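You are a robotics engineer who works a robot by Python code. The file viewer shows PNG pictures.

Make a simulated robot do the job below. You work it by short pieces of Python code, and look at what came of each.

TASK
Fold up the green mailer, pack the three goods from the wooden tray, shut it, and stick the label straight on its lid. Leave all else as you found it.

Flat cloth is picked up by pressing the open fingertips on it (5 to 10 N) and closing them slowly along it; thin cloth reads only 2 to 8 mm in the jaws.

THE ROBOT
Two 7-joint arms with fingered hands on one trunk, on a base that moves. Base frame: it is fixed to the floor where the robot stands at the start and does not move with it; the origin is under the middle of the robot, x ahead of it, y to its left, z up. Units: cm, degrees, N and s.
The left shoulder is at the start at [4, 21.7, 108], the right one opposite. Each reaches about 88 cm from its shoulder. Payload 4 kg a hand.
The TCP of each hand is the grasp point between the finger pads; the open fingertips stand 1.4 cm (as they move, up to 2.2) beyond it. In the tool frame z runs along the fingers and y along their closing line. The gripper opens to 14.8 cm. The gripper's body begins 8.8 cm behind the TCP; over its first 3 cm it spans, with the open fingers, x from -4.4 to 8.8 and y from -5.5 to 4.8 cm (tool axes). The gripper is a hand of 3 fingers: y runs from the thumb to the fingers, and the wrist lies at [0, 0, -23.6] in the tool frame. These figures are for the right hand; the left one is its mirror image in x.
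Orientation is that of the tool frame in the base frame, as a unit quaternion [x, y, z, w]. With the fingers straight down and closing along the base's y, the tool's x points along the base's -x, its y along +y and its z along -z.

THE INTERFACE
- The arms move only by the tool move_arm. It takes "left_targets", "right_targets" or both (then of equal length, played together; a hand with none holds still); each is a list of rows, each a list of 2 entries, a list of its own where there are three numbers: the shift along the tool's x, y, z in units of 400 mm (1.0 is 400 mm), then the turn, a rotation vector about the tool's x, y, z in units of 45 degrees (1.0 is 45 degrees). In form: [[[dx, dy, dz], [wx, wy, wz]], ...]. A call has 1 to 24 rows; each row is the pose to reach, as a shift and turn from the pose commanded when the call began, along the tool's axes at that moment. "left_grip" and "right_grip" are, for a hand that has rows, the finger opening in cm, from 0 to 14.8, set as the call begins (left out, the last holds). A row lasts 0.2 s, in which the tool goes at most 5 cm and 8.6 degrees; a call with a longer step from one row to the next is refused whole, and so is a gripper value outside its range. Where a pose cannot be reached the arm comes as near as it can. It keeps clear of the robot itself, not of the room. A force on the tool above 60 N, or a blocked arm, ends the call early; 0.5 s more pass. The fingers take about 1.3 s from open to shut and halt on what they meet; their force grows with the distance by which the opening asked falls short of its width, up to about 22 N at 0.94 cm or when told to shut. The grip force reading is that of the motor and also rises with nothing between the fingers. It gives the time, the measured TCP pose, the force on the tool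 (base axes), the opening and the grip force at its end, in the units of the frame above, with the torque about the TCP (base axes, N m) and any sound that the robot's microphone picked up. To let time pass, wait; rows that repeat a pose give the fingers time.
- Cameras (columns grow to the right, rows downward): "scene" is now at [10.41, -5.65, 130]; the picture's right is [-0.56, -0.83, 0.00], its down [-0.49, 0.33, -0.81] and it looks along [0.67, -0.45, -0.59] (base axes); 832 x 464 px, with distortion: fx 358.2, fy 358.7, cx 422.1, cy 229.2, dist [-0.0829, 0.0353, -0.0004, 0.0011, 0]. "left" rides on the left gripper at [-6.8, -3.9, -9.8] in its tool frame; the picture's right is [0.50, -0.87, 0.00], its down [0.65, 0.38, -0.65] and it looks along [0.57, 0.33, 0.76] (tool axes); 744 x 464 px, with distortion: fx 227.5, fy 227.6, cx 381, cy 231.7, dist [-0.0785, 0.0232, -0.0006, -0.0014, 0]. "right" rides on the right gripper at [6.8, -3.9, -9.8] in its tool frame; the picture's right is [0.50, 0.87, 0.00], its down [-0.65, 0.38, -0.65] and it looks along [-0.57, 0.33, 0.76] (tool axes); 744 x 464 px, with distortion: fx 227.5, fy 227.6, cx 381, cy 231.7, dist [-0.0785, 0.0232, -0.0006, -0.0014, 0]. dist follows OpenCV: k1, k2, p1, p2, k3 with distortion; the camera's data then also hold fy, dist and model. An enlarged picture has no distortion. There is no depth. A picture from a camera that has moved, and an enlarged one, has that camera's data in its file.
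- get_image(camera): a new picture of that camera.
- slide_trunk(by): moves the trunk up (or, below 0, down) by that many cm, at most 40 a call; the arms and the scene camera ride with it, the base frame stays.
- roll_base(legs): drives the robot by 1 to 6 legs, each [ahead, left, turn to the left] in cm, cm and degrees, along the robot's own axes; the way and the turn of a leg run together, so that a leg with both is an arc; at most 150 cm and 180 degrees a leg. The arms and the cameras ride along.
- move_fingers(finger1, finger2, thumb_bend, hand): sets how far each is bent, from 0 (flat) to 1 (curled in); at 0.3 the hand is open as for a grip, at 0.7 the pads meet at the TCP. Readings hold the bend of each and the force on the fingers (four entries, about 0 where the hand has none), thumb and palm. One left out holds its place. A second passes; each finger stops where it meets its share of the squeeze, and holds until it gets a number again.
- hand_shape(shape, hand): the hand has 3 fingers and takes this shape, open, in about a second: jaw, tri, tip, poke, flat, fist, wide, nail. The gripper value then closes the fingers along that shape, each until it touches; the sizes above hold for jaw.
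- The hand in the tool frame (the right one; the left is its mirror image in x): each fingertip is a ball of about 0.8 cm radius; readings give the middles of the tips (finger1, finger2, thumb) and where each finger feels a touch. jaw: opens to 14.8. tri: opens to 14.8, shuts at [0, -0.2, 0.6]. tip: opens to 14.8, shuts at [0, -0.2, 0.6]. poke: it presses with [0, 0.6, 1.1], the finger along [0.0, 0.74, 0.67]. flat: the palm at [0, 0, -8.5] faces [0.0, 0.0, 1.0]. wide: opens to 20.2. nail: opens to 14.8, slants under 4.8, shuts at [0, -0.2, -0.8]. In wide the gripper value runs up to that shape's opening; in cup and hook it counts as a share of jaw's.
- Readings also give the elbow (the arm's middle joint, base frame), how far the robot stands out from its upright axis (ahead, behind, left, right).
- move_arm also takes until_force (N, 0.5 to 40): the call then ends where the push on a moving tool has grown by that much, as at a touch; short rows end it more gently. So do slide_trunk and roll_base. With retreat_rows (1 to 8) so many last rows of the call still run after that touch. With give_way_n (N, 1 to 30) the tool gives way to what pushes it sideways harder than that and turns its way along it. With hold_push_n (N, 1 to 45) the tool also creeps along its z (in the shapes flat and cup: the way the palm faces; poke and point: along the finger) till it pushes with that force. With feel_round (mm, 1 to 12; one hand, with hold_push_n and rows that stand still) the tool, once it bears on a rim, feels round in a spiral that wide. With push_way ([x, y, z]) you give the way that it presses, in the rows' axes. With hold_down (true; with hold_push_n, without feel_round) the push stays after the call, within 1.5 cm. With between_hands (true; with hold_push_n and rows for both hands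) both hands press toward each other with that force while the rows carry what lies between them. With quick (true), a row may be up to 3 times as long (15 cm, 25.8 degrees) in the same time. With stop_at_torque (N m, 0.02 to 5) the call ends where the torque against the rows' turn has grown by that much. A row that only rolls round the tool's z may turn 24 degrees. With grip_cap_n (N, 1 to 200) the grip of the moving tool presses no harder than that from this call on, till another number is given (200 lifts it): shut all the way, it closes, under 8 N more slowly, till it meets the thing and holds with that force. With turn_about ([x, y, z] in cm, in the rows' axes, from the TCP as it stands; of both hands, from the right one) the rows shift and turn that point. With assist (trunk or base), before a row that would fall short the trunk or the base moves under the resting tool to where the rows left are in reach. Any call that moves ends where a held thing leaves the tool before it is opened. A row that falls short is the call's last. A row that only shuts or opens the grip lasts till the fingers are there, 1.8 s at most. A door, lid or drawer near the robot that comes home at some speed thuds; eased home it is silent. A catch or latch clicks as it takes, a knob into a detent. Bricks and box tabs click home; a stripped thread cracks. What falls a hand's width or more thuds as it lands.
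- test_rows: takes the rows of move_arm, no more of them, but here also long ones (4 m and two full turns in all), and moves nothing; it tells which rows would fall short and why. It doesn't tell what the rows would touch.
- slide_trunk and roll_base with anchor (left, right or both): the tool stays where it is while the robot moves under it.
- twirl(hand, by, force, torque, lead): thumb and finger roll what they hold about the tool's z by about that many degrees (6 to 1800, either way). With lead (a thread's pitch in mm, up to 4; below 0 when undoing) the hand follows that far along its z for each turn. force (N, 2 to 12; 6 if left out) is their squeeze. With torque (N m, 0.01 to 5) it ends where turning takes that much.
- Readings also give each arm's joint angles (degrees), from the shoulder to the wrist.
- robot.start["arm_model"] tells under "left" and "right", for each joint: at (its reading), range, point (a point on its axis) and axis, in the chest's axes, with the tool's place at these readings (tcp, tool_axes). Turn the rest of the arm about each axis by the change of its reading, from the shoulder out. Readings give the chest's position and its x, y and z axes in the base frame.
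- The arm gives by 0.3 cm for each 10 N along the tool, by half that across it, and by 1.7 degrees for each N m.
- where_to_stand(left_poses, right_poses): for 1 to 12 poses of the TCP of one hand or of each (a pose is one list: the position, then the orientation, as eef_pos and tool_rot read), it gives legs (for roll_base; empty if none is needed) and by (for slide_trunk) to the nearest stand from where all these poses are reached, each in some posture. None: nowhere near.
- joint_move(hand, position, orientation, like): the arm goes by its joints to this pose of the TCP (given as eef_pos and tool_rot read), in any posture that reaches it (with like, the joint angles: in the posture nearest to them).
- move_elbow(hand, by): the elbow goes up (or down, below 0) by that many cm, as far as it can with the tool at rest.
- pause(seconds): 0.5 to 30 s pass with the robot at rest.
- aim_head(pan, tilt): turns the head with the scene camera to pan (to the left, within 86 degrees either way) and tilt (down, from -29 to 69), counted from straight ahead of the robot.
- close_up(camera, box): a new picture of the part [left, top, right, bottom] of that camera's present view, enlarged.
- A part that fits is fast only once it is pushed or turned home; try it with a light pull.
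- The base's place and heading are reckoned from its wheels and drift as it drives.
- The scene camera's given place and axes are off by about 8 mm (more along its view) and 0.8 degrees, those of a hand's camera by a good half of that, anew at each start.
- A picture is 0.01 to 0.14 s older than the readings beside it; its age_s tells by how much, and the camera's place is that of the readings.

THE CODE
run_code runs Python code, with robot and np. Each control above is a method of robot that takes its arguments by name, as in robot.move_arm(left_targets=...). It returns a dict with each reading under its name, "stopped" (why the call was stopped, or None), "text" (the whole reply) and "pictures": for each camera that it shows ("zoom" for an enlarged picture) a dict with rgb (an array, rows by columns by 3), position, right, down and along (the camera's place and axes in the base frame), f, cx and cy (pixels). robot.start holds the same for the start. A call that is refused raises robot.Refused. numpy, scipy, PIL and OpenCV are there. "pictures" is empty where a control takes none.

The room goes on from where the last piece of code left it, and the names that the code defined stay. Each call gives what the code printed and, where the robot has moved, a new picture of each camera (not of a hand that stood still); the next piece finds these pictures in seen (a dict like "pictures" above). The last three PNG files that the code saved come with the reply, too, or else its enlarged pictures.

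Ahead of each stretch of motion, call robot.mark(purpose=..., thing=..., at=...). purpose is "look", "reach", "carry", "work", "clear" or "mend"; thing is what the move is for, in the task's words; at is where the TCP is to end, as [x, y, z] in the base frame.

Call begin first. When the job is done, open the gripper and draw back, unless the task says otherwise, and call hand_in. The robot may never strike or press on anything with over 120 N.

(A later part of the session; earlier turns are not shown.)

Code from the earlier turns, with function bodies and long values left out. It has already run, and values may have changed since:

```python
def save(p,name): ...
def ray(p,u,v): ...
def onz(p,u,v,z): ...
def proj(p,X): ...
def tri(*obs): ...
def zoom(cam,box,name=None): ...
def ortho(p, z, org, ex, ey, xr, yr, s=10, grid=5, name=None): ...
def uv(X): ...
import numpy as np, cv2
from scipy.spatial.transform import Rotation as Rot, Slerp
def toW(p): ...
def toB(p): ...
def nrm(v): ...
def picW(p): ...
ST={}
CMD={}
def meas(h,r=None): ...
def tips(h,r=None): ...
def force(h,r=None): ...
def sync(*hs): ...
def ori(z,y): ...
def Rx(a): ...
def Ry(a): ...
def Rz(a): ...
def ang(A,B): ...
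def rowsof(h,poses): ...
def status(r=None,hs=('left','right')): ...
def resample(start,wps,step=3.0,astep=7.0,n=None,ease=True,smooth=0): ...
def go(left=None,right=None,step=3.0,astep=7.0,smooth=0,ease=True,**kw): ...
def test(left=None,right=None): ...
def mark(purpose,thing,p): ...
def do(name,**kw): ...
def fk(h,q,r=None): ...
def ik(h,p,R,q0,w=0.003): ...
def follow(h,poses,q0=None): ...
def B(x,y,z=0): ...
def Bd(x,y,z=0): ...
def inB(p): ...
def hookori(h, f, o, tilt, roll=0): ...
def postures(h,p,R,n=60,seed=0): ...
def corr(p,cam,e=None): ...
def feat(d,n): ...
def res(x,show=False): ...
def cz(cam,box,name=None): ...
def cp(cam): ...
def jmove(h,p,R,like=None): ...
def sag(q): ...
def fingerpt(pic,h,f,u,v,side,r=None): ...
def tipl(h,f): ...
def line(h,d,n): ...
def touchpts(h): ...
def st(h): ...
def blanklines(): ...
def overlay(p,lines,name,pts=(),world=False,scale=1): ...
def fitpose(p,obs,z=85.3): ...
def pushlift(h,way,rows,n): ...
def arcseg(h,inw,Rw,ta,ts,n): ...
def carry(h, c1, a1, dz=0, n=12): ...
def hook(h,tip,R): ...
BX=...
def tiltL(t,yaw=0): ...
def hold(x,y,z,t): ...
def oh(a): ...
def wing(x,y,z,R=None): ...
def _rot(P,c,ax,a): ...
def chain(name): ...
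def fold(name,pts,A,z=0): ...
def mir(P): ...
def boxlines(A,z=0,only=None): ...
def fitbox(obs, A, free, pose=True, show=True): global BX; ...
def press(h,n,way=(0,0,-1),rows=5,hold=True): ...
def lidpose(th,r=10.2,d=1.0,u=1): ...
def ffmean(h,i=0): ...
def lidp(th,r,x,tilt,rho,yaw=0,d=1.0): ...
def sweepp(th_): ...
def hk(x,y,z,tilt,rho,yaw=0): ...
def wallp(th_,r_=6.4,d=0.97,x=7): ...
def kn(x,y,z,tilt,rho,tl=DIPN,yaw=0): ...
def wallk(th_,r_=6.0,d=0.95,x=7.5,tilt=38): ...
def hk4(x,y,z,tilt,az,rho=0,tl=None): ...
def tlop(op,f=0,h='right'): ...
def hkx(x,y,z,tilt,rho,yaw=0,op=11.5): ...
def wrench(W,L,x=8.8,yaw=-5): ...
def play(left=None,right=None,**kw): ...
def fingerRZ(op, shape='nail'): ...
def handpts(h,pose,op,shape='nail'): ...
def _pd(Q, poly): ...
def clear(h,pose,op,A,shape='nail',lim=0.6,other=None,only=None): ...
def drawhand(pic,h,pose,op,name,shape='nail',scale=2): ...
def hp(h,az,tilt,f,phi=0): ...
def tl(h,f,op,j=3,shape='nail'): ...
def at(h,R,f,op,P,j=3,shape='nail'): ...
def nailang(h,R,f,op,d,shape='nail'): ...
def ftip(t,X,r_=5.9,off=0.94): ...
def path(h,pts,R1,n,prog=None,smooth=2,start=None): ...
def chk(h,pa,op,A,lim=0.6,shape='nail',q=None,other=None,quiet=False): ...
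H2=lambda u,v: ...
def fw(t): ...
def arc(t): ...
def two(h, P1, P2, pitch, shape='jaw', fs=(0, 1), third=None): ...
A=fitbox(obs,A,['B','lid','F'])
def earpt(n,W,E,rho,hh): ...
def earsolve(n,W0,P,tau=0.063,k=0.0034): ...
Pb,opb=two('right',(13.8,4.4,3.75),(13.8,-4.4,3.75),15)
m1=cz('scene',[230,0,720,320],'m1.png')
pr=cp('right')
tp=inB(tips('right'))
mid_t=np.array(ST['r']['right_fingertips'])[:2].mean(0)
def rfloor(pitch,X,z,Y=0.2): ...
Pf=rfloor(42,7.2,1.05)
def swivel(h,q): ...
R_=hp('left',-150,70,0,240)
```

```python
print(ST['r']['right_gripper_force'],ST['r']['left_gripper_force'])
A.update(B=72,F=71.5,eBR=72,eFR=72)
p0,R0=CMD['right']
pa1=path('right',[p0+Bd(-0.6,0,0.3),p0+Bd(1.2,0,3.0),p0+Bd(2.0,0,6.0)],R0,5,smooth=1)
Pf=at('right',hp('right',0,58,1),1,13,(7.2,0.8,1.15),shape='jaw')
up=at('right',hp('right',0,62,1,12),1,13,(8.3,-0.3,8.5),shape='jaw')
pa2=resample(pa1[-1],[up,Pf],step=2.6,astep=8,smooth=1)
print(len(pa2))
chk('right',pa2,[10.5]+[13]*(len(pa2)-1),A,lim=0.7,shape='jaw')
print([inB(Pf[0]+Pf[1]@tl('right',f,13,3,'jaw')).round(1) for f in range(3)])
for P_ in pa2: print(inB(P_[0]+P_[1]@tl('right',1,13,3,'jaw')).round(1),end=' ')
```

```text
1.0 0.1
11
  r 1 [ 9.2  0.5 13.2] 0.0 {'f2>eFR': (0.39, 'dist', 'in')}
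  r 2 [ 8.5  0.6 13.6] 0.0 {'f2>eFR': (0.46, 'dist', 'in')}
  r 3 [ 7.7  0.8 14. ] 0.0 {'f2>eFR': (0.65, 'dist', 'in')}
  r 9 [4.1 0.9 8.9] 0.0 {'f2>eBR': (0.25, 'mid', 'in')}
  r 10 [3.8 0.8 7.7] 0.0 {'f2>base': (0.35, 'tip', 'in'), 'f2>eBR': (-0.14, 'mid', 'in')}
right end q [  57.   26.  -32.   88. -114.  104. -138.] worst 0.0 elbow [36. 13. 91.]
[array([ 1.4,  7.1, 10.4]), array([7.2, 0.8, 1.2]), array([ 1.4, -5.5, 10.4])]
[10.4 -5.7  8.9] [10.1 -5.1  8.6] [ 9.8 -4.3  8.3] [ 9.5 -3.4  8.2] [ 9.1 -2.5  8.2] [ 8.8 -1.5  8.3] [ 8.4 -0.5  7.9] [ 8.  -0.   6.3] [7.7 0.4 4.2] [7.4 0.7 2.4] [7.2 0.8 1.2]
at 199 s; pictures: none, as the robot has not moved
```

```python
Pf=at('right',hp('right',0,55,1),1,13,(7.0,0.0,1.1),shape='jaw')
up=at('right',hp('right',0,60,1,10),1,13,(7.8,-0.6,8.8),shape='jaw')
pa2=resample(pa1[-1],[up,Pf],step=2.6,astep=8,smooth=1)
chk('right',pa2,[10.5]+[13]*(len(pa2)-1),A,lim=0.4,shape='jaw')
mark('reach','green mailer: hold the base',Pf[0])
play(right=pa1)
play(right=pa2,rg=13)
st('right')
press('right',22,rows=6)
st(['left','right']);print(ST['r']['right_fingertips'],ST['r']['right_bend'])
m1=cz('scene',[230,0,720,320],'m1.png');pl=cp('left');pr=cp('right')
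overlay(m1,boxlines(A),'o1.png',scale=2);overlay(pr,boxlines(A),'o3.png',scale=2)
```

```text
r 10 [ 3.3 -0.   7.4] 0.0 {'f2>base': (0.3, 'tip', 'in')}
right end q [  57.   26.  -34.   91. -116.  105. -135.] worst 0.0 elbow [36. 13. 92.]
!! ['stopped in row 5 (right hand): the held thing left the tool; the commanded pose is now the measured one']
t 203.6 stop:  []
  right B [ 3.22 -0.1   7.26] err [-0.08 -0.1  -0.16] F [ 0.82  0.07 -0.5 ] ff [0.1, 0.0, 0.0, 0.0, 0.0, 0.0] open 12.92
    tips [[0.7, 6.2, 9.98], [6.92, -0.11, 0.99], [0.66, -6.55, 9.99]] touch [None, None, None] q [57.0, 26.0, -34.0, 92.0, -116.0, 104.0, -134.0]
t 205.4 stop:  []
  left B [-16.13   2.29   1.74] err [ 0.31 -0.   -0.08] F [ 4.45 -0.64 25.4 ] ff [0.1, 25.0, 0.0, 0.0, 0.0, 0.0] open 13.49
    tips [[-20.43, -4.05, 1.49], [-8.76, 1.88, 0.67], [-19.44, 9.02, 1.39]] touch [None, [-8.18, 1.78, -0.12], None] q [114.0, 23.0, -125.0, 89.0, -92.0, 84.0, 61.0]
  right B [ 3.64 -0.24  6.3 ] err [0. 0. 0.] F [ 5.13  0.36 21.4 ] ff [0.0, 22.4, 0.1, 0.1, 0.1, 0.0] open 12.56
    tips [[1.06, 6.02, 9.05], [6.69, -0.3, 0.75], [1.02, -6.54, 8.86]] touch [None, [6.29, -0.36, -0.04], None] q [57.0, 27.0, -35.0, 92.0, -116.0, 104.0, -136.0]
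[[6.34, 3.6, 0.5], [-5.5, 3.04, 0.81], [0.04, -7.27, 0.58]] [0.35, 0.4, 0.36]
at 205 s; pictures: scene, right, m1.png, o1.png, o3.png
```

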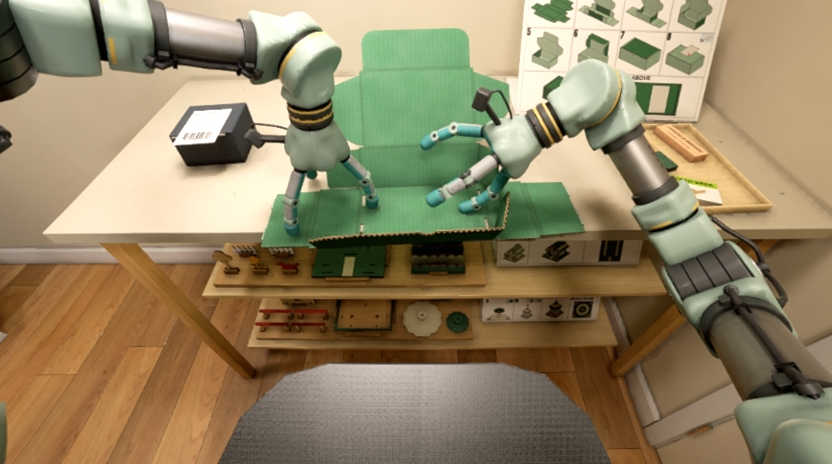

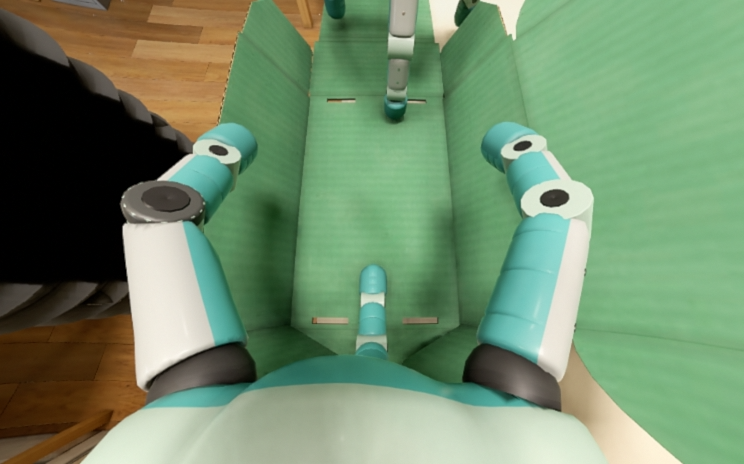

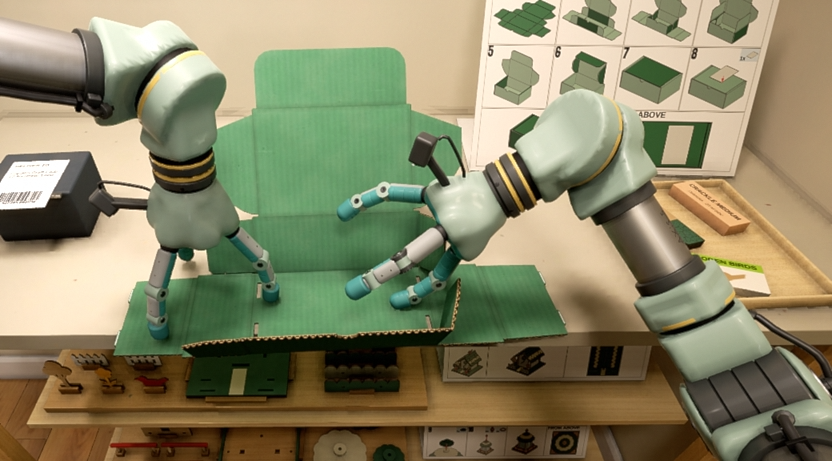

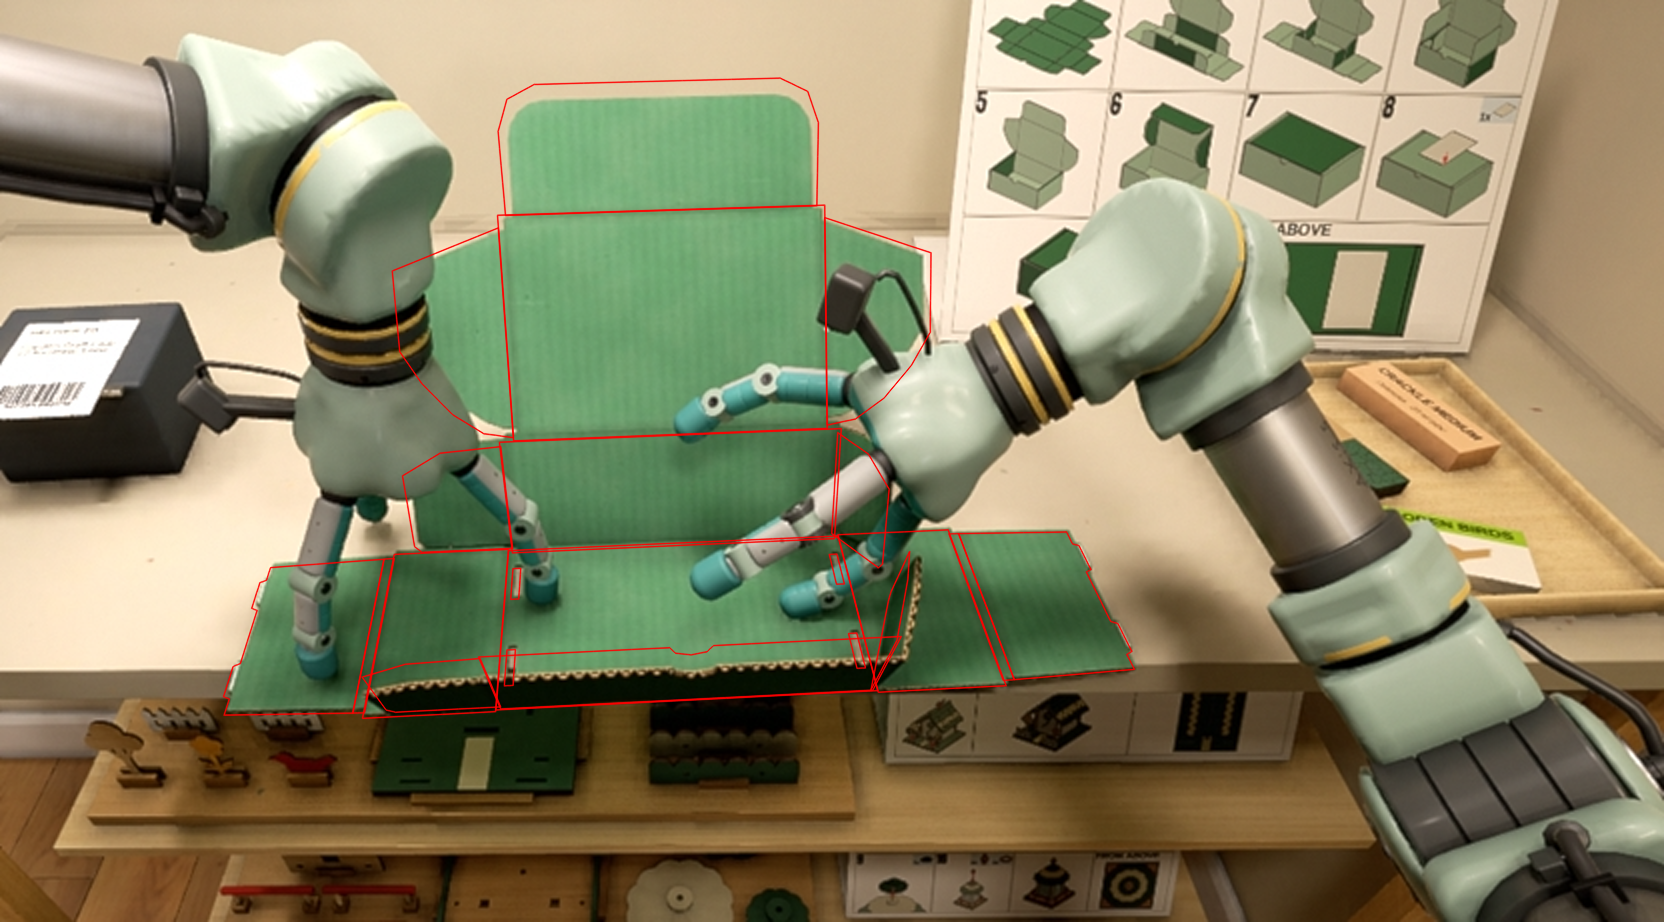

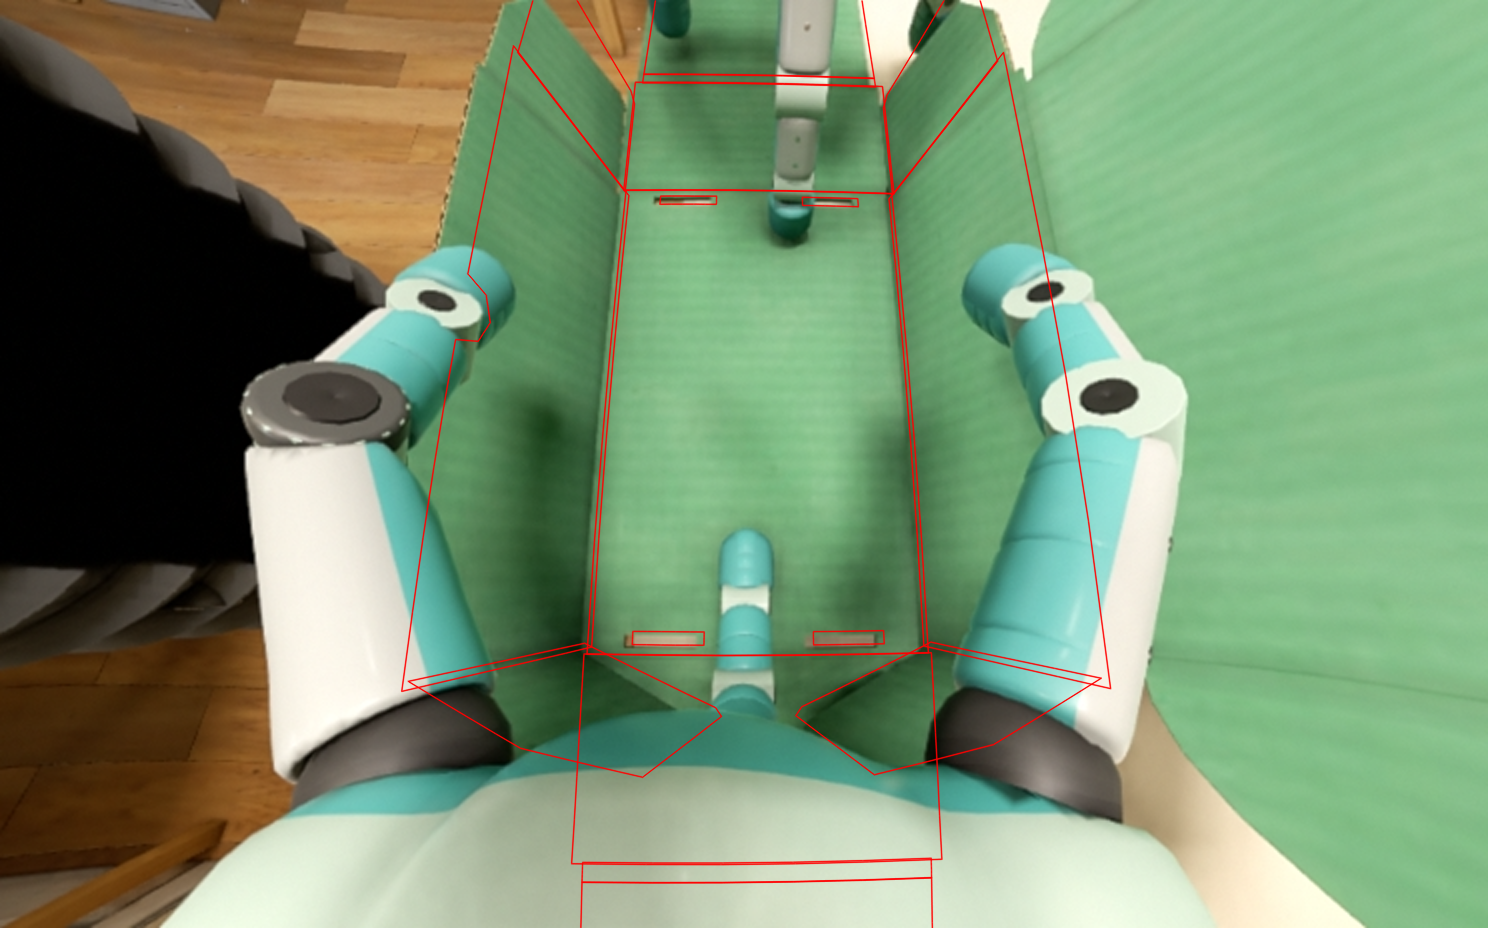

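```python
obs=[(m1,'bR',(26.03,-6.08),H2(1134,668)),(m1,'bR',(26.03,6.08),H2(1068,531)),(m1,'bL',(-26.03,-6.08),H2(226,712)),(m1,'wR',(16.15,24.2),H2(923,256)),(m1,'F',(0,-13,-.14),H2(692,674)),(m1,'eFR',(16.81,-12.21,-.14),H2(918,557)),(m1,'eFL',(-16.81,-12.21,-.14),H2(367,695)),(m1,'F',(10.6,-14.02,-.14),H2(905,659)),
(m1,'tuck',(0,33.8),H2(660,97)),(pr,'base',(10.22,3.54),H2(842,641)),(pr,'base',(10.22,-3.54),H2(661,640)),(pr,'base',(-10.22,-3.54),H2(685,200)),(pr,'F',(-10.6,-14.02),H2(478,66)),(pr,'B',(-10.6,14.1),H2(1024,68))]
A=fitbox(obs,A,['B','lid','F','eFR']);A['eBR']=A['eFR']
print(clear('right',meas('right'),[13,11.2,13],A,'jaw',1.0))
overlay(m1,boxlines(A),'o1.png',scale=2);overlay(pl,boxlines(A),'o2.png',scale=2)
```

```text
pose [ 1.02 32.    3.53] {'B': 63.0, 'lid': -16.3, 'F': 62.0, 'eFR': 74.1} res [0.22 0.1  0.25 0.05 0.24 0.13 0.24 0.22 0.14 0.18 0.2  0.13 0.46 0.05]
{'f2>base': (-0.02, 'tip', 'in'), 'f2>eFR': (0.41, 'mid', 'in'), 'f2>eBR': (0.59, 'mid', 'in'), 'f2>table': (0.33, 'tip')}
at 205 s; pictures: o1.png, o2.png
```

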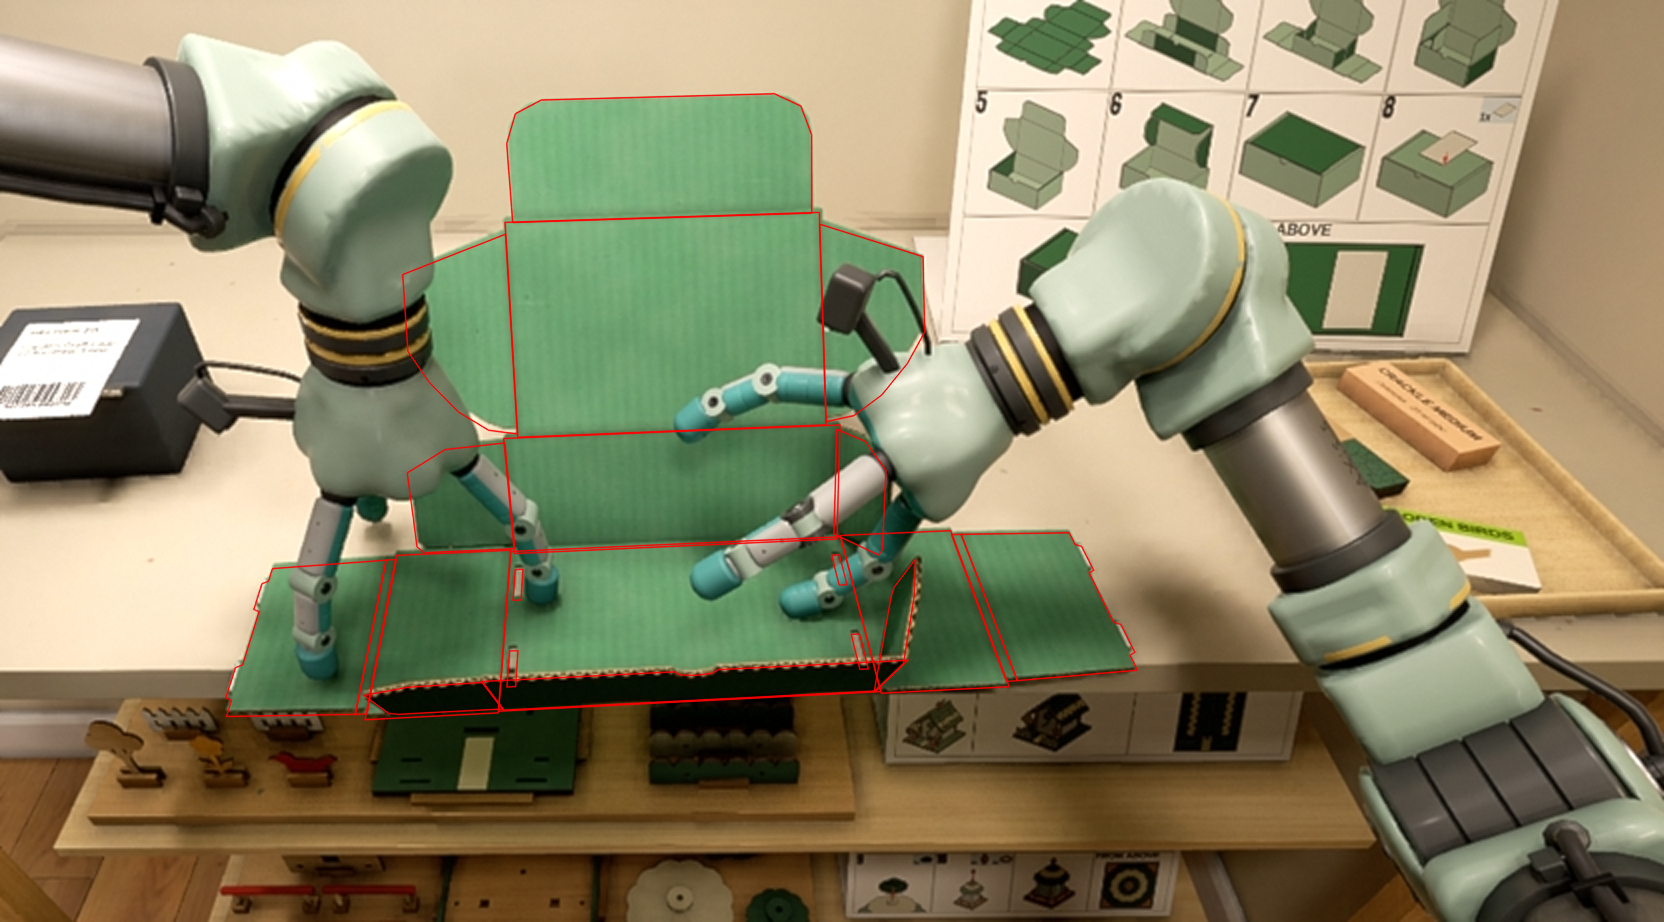

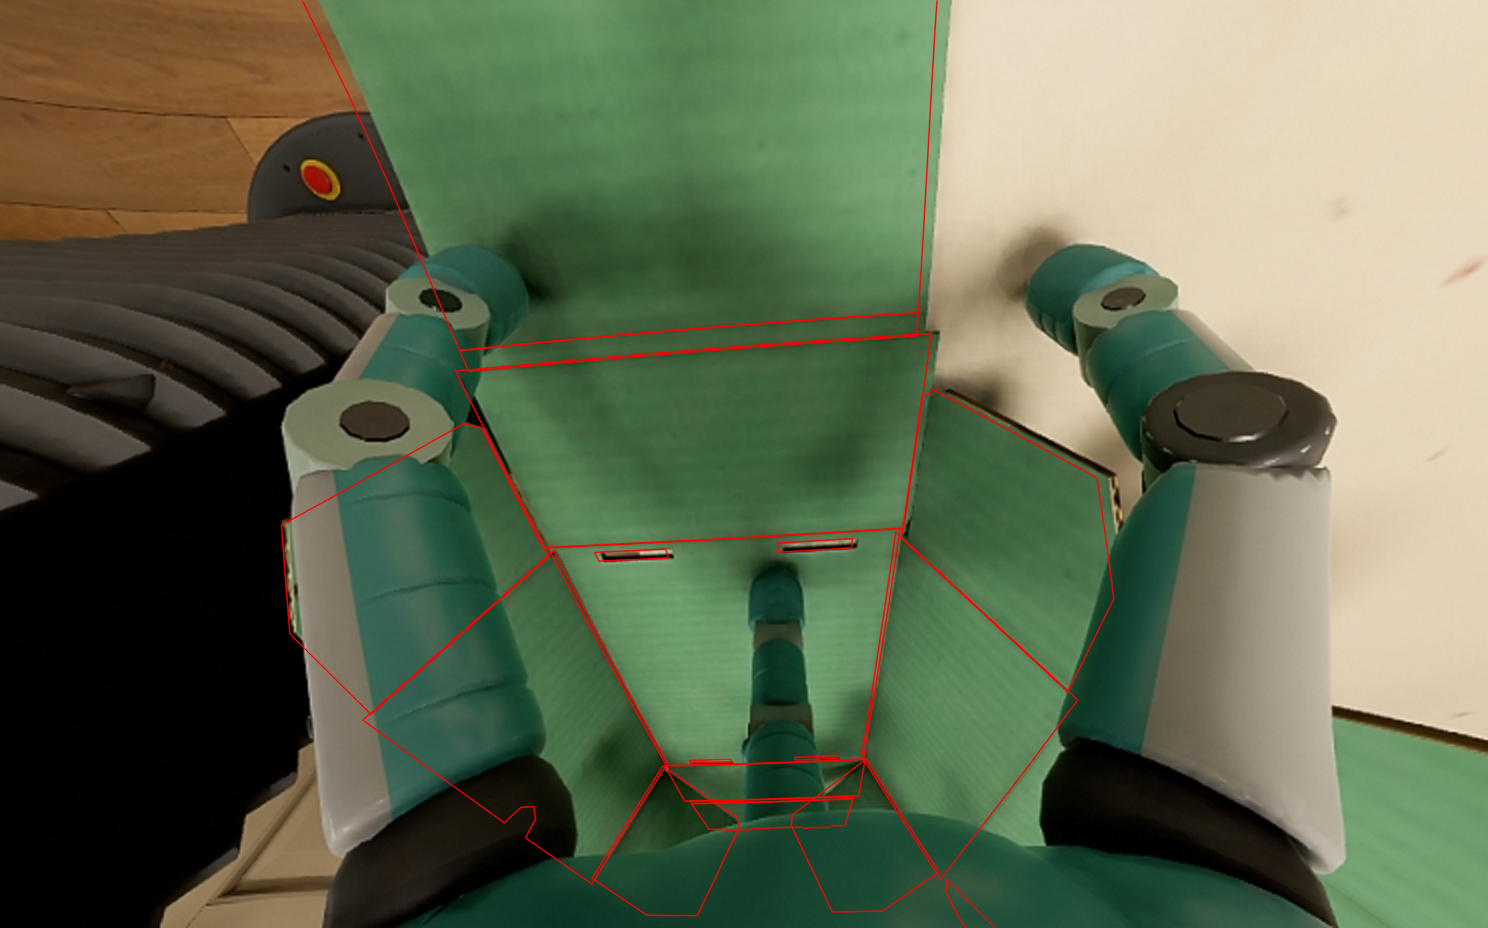

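```python
sync('left');pl0,Rl0=CMD['left']
Ls,_=two('left',(-16.1,9.5,2.3),(-16.1,-9.5,2.3),15);print(Ls[1].round(2),_,[inB(Ls[0]+Ls[1]@tl('left',f,20.2,3,'jaw')).round(1) for f in range(3)])
print(clear('left',Ls,20.2,A,'jaw',1.0))
Lp=(Ls[0]+Bd(-5.2,0,1.0),Ls[1])
print(ang(Rl0,Ls[1]))
la=path('left',[pl0+Bd(-0.3,0,3),B(-21,0.5,8),B(-24,0,10),Lp[0]],Lp[1],19,prog=(0.17,1),smooth=1)
q=chk('left',la,13.5,A,lim=1.0,other=('right',meas('right'),12.6))
for o in(14.8,17,20.2):print(o,clear('left',Lp,o,A,'jaw',lim=1.0))
print(test(left=la))
```

```text
[[ 0.06 -0.26  0.96]
 [-1.   -0.02  0.06]
 [-0.   -0.97 -0.26]] 20.33931022920578 [array([-16.1,   9.4,   2.3]), array([-16.1,  -9.4,   2.3]), array([-11.9,  -0. ,  18.1])]
{'f2>eFL': (-0.07, 'dist', 'out'), 'f1>eBL': (-0.02, 'dist', 'out')}
131.7349009666421
  l 0 [-16.3   2.4   2.4] 0.0 {'f2>base': (0.43, 'tip', 'in'), 'f2>table': (0.78, 'tip')}
left end q [  76.   59.  -84.   89.  -39.   66. -105.] worst 0.0 elbow [-52.   4. 103.]
14.8 {}
17 {}
20.2 {}
every row is in reach
left fingertips at the last pose, as now bent (base frame): [[57.9, -36.7, 88.6], [45.0, -38.9, 88.8], [52.1, -41.4, 99.4]]
at 205 s; pictures: scene
```

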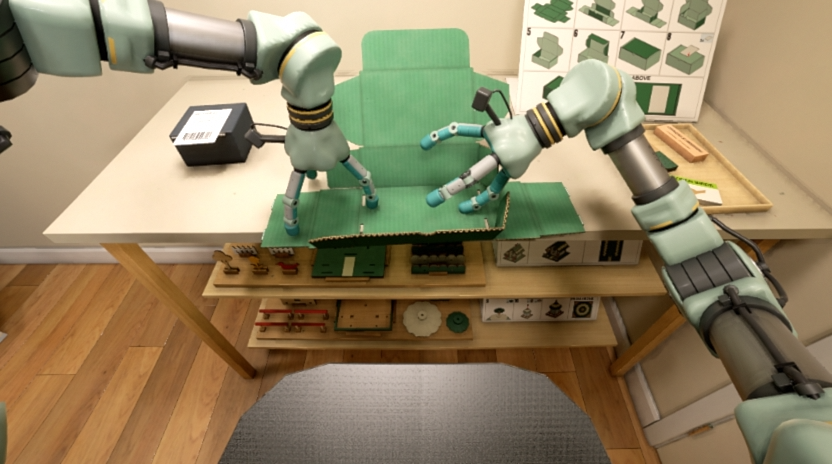

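```python
mark('reach','green mailer: left ears',Ls[0])
la=[(p+Bd(0,0,1.0)*min(1,(i+1)/3),R) for i,(p,R) in enumerate(la)]
play(left=la,lg=14.0,grip_cap_n=200)
if ST['r']['stopped'] is None:
    do('hand_shape',shape='wide',hand='left');sync('left')
st(['left','right'])
m1=cz('scene',[230,0,720,320],'m1.png');pl=cp('left');pr=cp('right')
overlay(m1,boxlines(A),'o1.png',scale=2);overlay(pl,boxlines(A),'o2.png',scale=2)
```

```text
t 214.2 stop:  []
  left B [-18.93   0.03   8.1 ] err [0. 0. 0.] F [0.94 0.15 0.2 ] ff [0.0, 0.0, 0.2, 0.0, 0.1, 0.0] open 20.19
    tips [[-21.78, 9.52, 3.23], [-21.73, -9.54, 3.34], [-16.52, 0.12, 18.81]] touch [None, None, None] q [80.0, 60.0, -88.0, 92.0, -41.0, 64.0, -101.0]
  right B [ 2.9  -0.11  6.94] err [-0.59  0.04  0.64] F [-4.1  -2.05 22.7 ] ff [0.1, 22.5, 0.1, 0.1, 0.1, 0.0] open 12.9
    tips [[0.32, 6.16, 9.67], [6.53, -0.2, 0.76], [0.32, -6.4, 9.57]] touch [None, [6.15, -0.14, 0.01], None] q [57.0, 27.0, -35.0, 92.0, -116.0, 104.0, -135.0]
at 214 s; pictures: scene, right, left, m1.png, o1.png, o2.png
```

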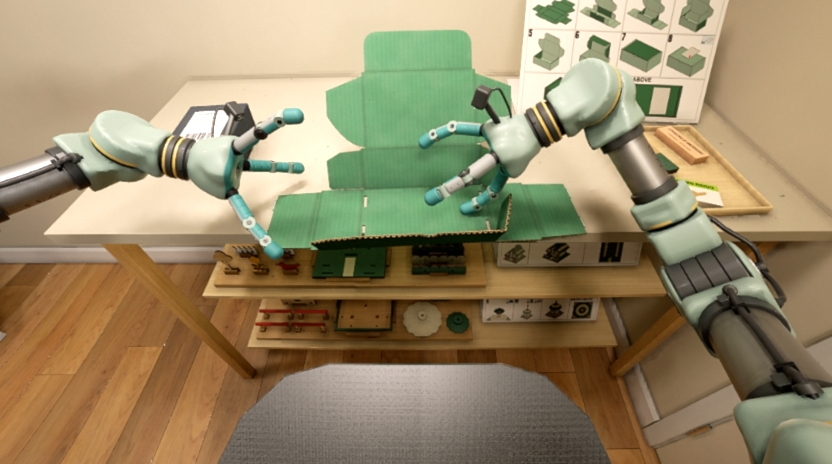

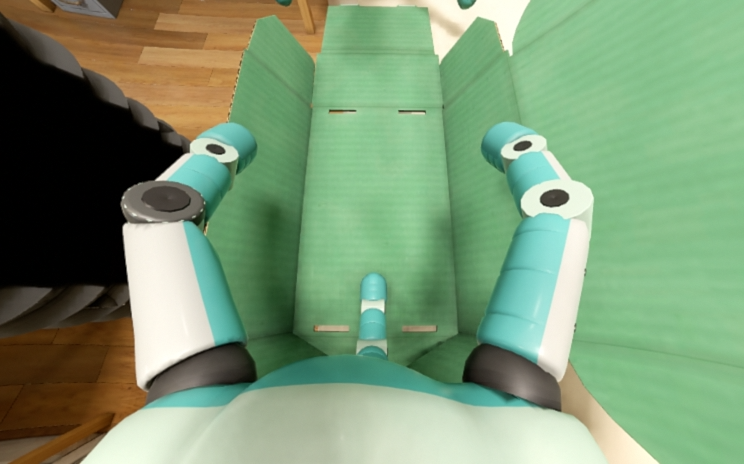

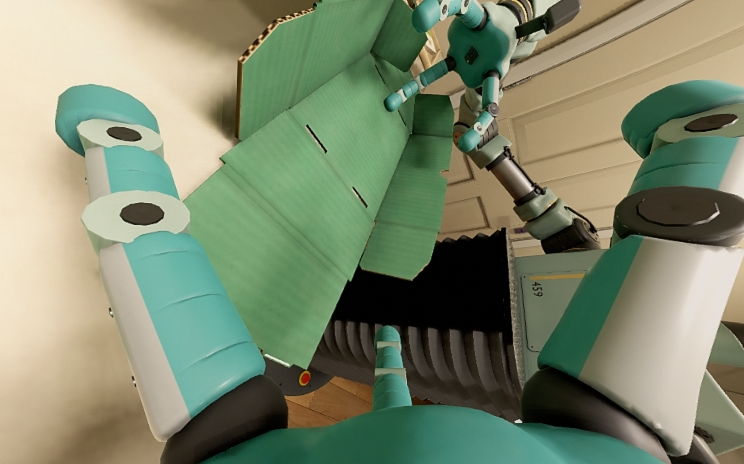

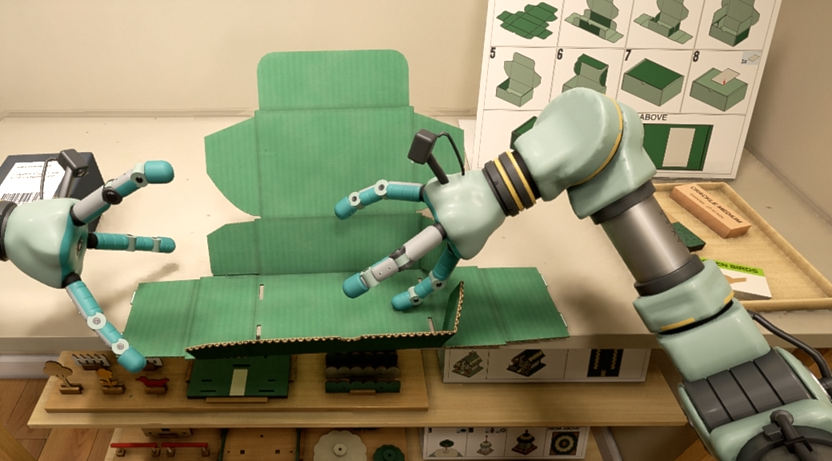

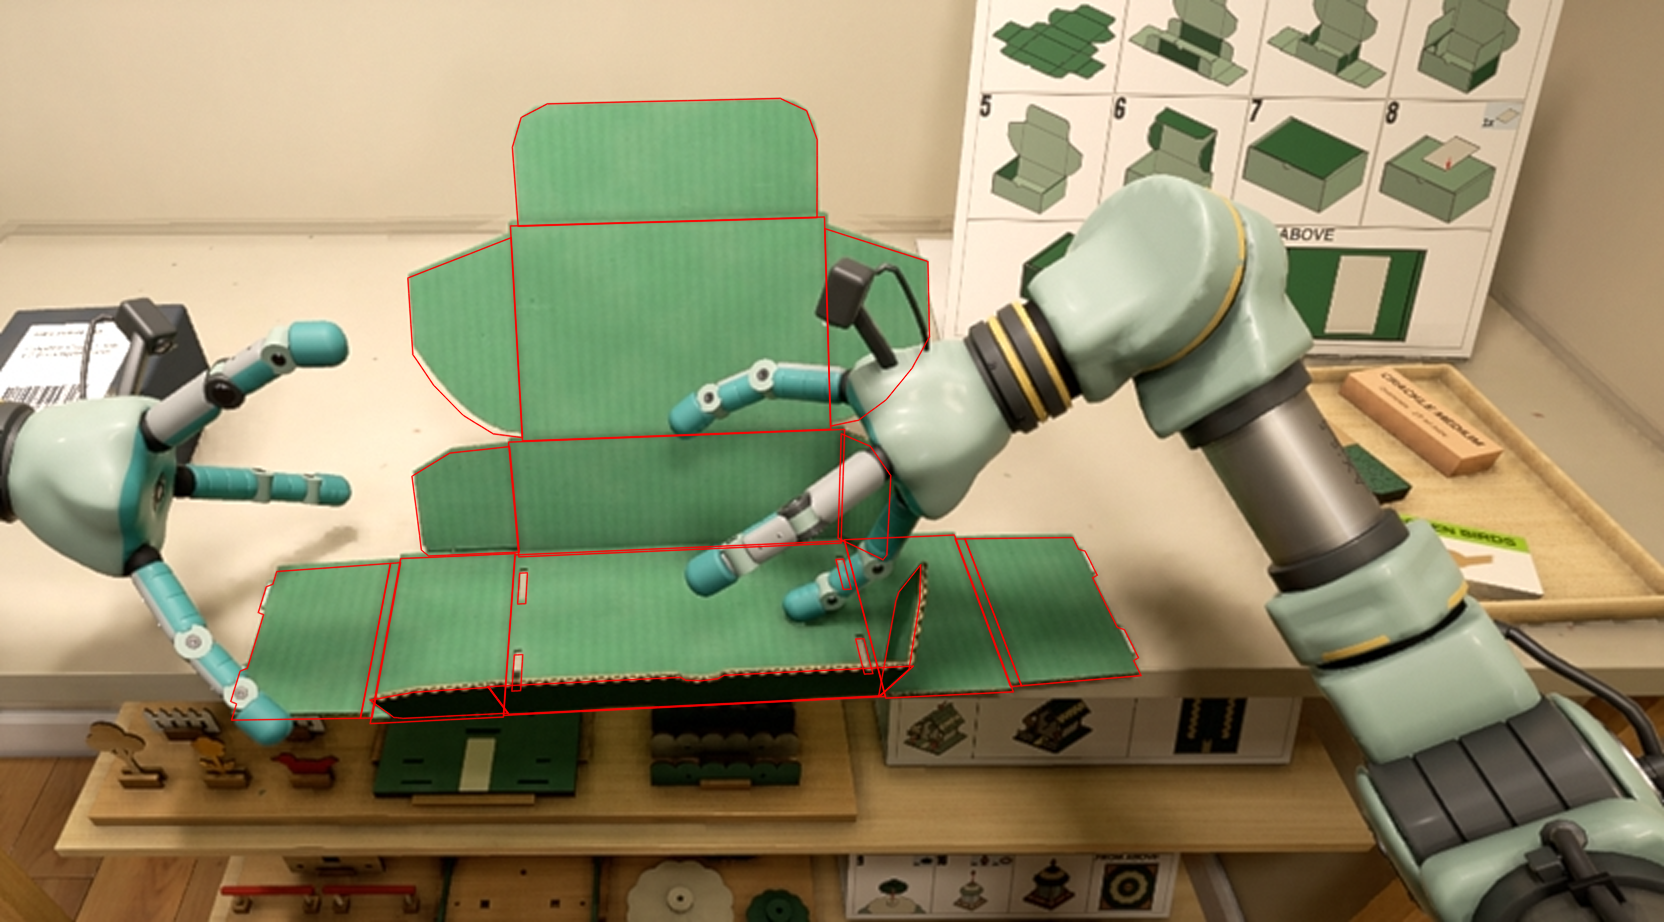

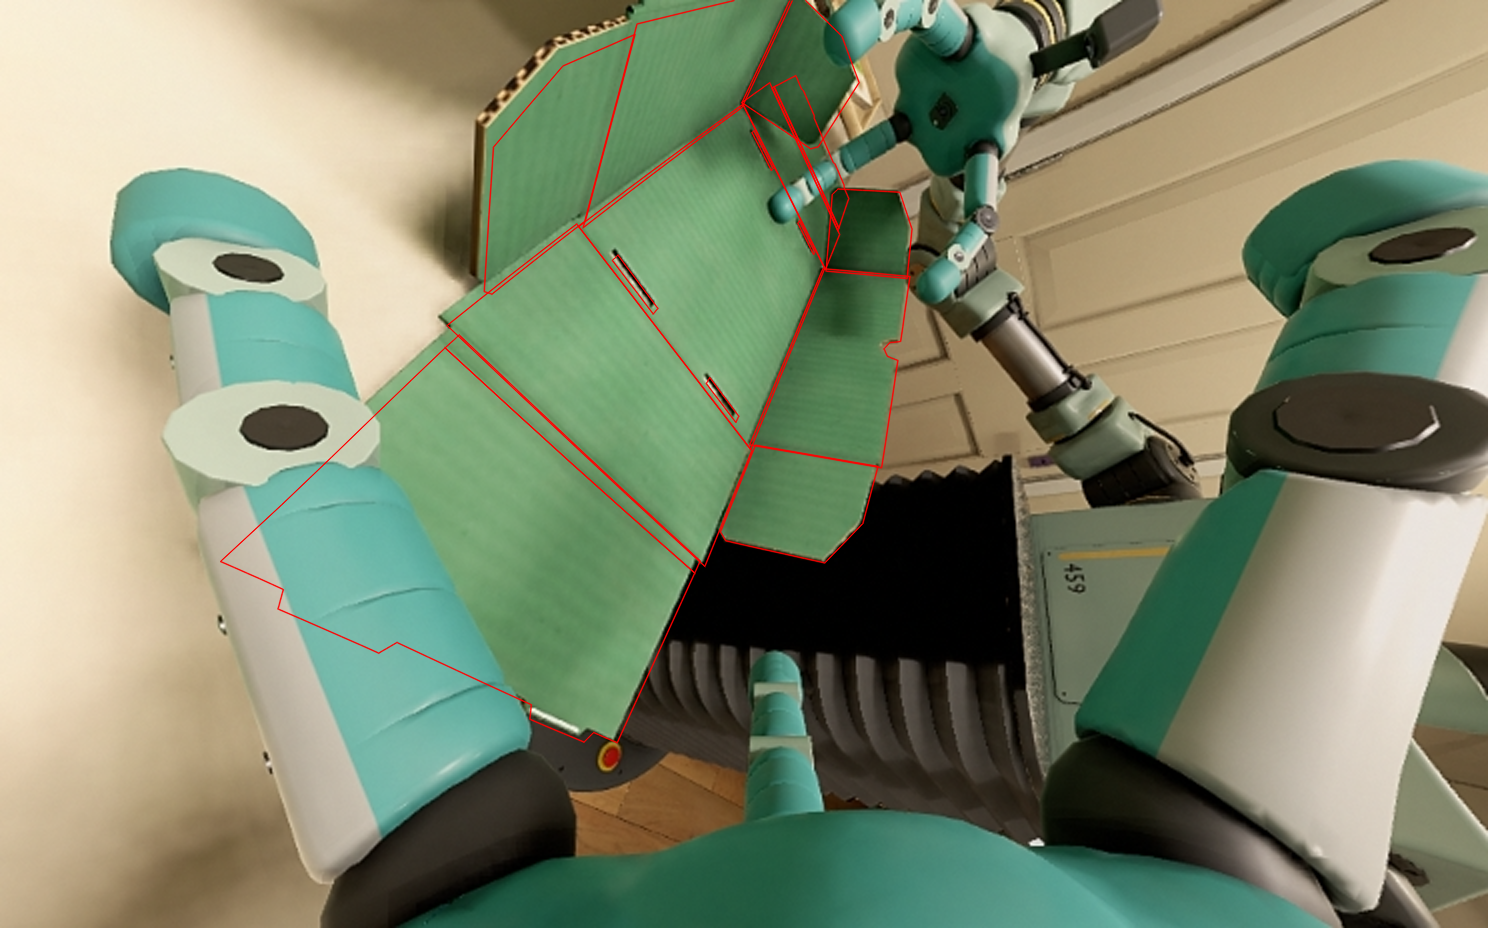

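```python
BX['c']=BX['c']+Bd(-0.12,0.15,0)
Ls,_=two('left',(-16.1,9.45,2.05),(-16.1,-9.45,2.05),15)
p0,R0=CMD['left']
mark('work','green mailer: left ears',B(-7.6,0,6.4))
play(left=[(p0*0.75+Ls[0]*0.25+Bd(0,0,-0.5),Ls[1]),(p0*0.4+Ls[0]*0.6+Bd(0,0,-0.4),Ls[1]),(p0*0.12+Ls[0]*0.88+Bd(0,0,-0.1),Ls[1]),Ls])
st('left')
do('move_fingers',finger1=0.48,finger2=0.48,hand='left');st('left');print(ST['r']['left_fingertips'],ST['r']['left_bend'],ST['r']['left_gripper_force'])
```

```text
t 215.6 stop:  []
  left B [-13.45  -0.07   7.  ] err [ 0.08 -0.07 -0.01] F [-0.62 -0.1  -0.2 ] ff [0.5, 0.2, 0.0, 0.1, 0.0, 0.0] open 20.14
    tips [[-15.93, 9.35, 1.97], [-16.03, -9.64, 2.02], [-11.77, -0.06, 17.85]] touch [[-16.58, 8.23, 2.77], None, None] q [78.0, 56.0, -88.0, 94.0, -36.0, 55.0, -101.0]
t 217.0 stop:  []
  left B [-13.55  -0.06   6.99] err [-0.02 -0.06 -0.02] F [-2.17  0.36  0.7 ] ff [2.0, 1.8, 0.0, 0.0, 0.0, 0.0] open 14.38
    tips [[-13.56, 5.95, 3.35], [-13.59, -6.17, 3.24], [-12.03, -0.06, 17.86]] touch [[-13.28, 5.53, 3.37], [-13.28, -5.69, 3.34], None] q [78.0, 56.0, -88.0, 94.0, -36.0, 55.0, -101.0]
[[-6.02, 3.51, 0.94], [6.1, 3.63, 0.95], [0.0, -10.88, -1.4]] [0.36, 0.35, 0.0] 2.0
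at 217 s; pictures: scene, left
```

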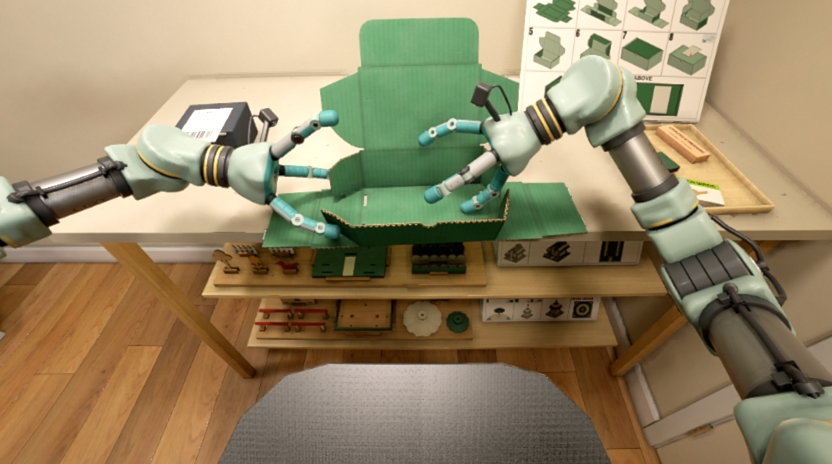

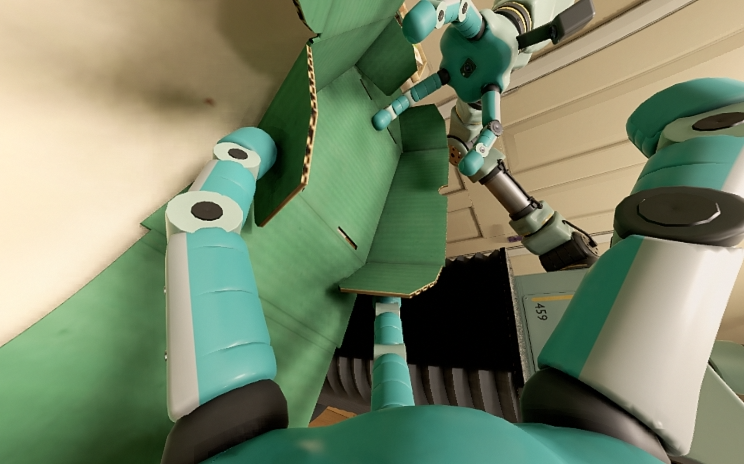

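```python
do('move_fingers',finger1=0.49,finger2=0.49,hand='left');st('left');print(ST['r']['left_fingertips'],ST['r']['left_bend'],ST['r']['left_gripper_force'])
print(ST['r']['text'][-600:])
```

```text
t 218.3 stop:  []
  left B [-13.53   0.05   7.01] err [0.   0.05 0.  ] F [-1.5  -0.46 -0.3 ] ff [1.5, 1.6, 0.1, 0.0, 0.0, 0.0] open 14.29
    tips [[-13.73, 6.04, 3.4], [-13.67, -6.04, 3.32], [-12.05, 0.04, 17.88]] touch [[-13.24, 5.58, 3.51], [-13.2, -5.45, 3.54], None] q [78.0, 56.0, -88.0, 94.0, -36.0, 55.0, -101.0]
[[-5.99, 3.54, 0.75], [6.09, 3.6, 0.82], [0.0, -10.88, -1.4]] [0.36, 0.36, 0.0] 1.4
ght_shape: wide
right_bend: [0.35, 0.35, 0.35]
right_finger forces: [0.0, 22.3, 0.0, 0.1, 0.0, 0.1]
right_fingertips: [[6.34, 3.6, 0.5], [-6.35, 3.62, 0.65], [0.04, -7.27, 0.58]]
right_touch: [-, [-6.67, 3.81, 1.24], -]
right_joint angles: [57.3, 26.7, -35.0, 92.1, -115.6, 104.1, -134.7]
right_elbow: [39.46, -94.53, 91.74]
trunk travel left (down, up): [-24.8, 25.8]
robot x, y, heading: [2.74, -61.89, 5.7]
stands out: [60.2, 27.6, 57.1, 44.3]
chest position: [2.82, -61.2, 107.69]
chest axes: [[0.9947, 0.103, -0.0021], [-0.103, 0.9947, -0.0018], [0.0019, 0.002, 1.0]]
head pan, tilt: [0.0, 47.9]
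at 218 s; pictures: scene
```

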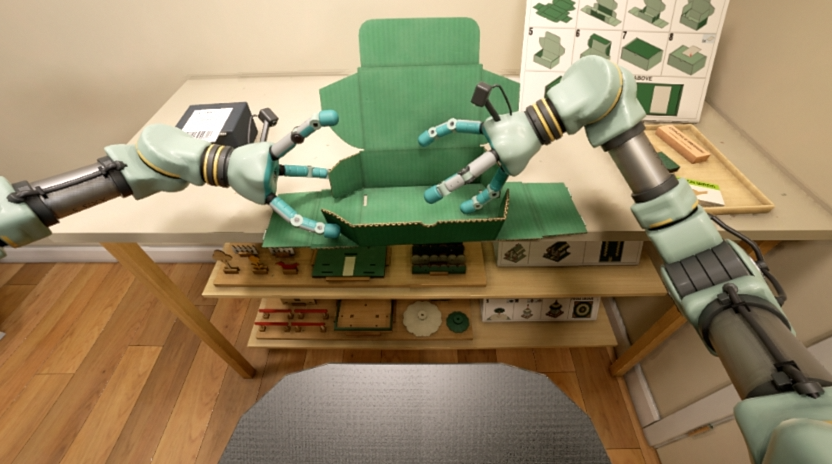

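```python
p0,R0=CMD['left']
play(left=[(p0+Bd(-1.35,0,-0.35),R0)]);print(inB(tips('left')).round(2),ST['r']['left_bend'],ST['r']['left_finger forces'])
do('move_fingers',finger1=0.48,finger2=0.48,hand='left');st('left');print(ST['r']['left_bend'])
tp=inB(tips('left'))
if abs(tp[0][1])<5.3 and abs(tp[1][1])<5.3:
    p0,R0=CMD['left'];m_=tp[:2].mean(0)
    play(left=resample(CMD['left'],[(p0+Bd(-12.3-m_[0],-m_[1],3.8-m_[2]),R0),(p0+Bd(-7.9-m_[0],-m_[1],3.6-m_[2]),R0)],n=8))
    st(['left','right'])
    A.update(eBL=136,eFL=136,B=64,F=64)
m1=cz('scene',[230,0,720,320],'m1.png');pl=cp('left');pr=cp('right')
overlay(m1,boxlines(A),'o1.png',scale=2);overlay(pr,boxlines(A),'o3.png',scale=2)
```

```text
[[-14.8    6.02   3.25]
 [-14.76  -5.76   3.03]
 [-13.36   0.07  17.49]] [0.38, 0.37, 0.0] [0.6, 0.9, 0.1, 0.1, 0.0, 0.0]
t 220.1 stop:  []
  left B [-14.9    0.09   6.61] err [-0.02  0.09 -0.05] F [-0.58  0.2   0.  ] ff [1.2, 1.0, 0.0, 0.1, 0.0, 0.1] open 12.45
    tips [[-14.68, 4.02, 4.22], [-15.03, -5.46, 3.35], [-13.42, 0.09, 17.48]] touch [[-14.25, 3.51, 4.25], [-14.54, -5.01, 3.55], None] q [77.0, 57.0, -88.0, 93.0, -36.0, 58.0, -104.0]
[0.5, 0.39, 0.0]
at 220 s; pictures: scene, left, m1.png, o1.png, o3.png
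```

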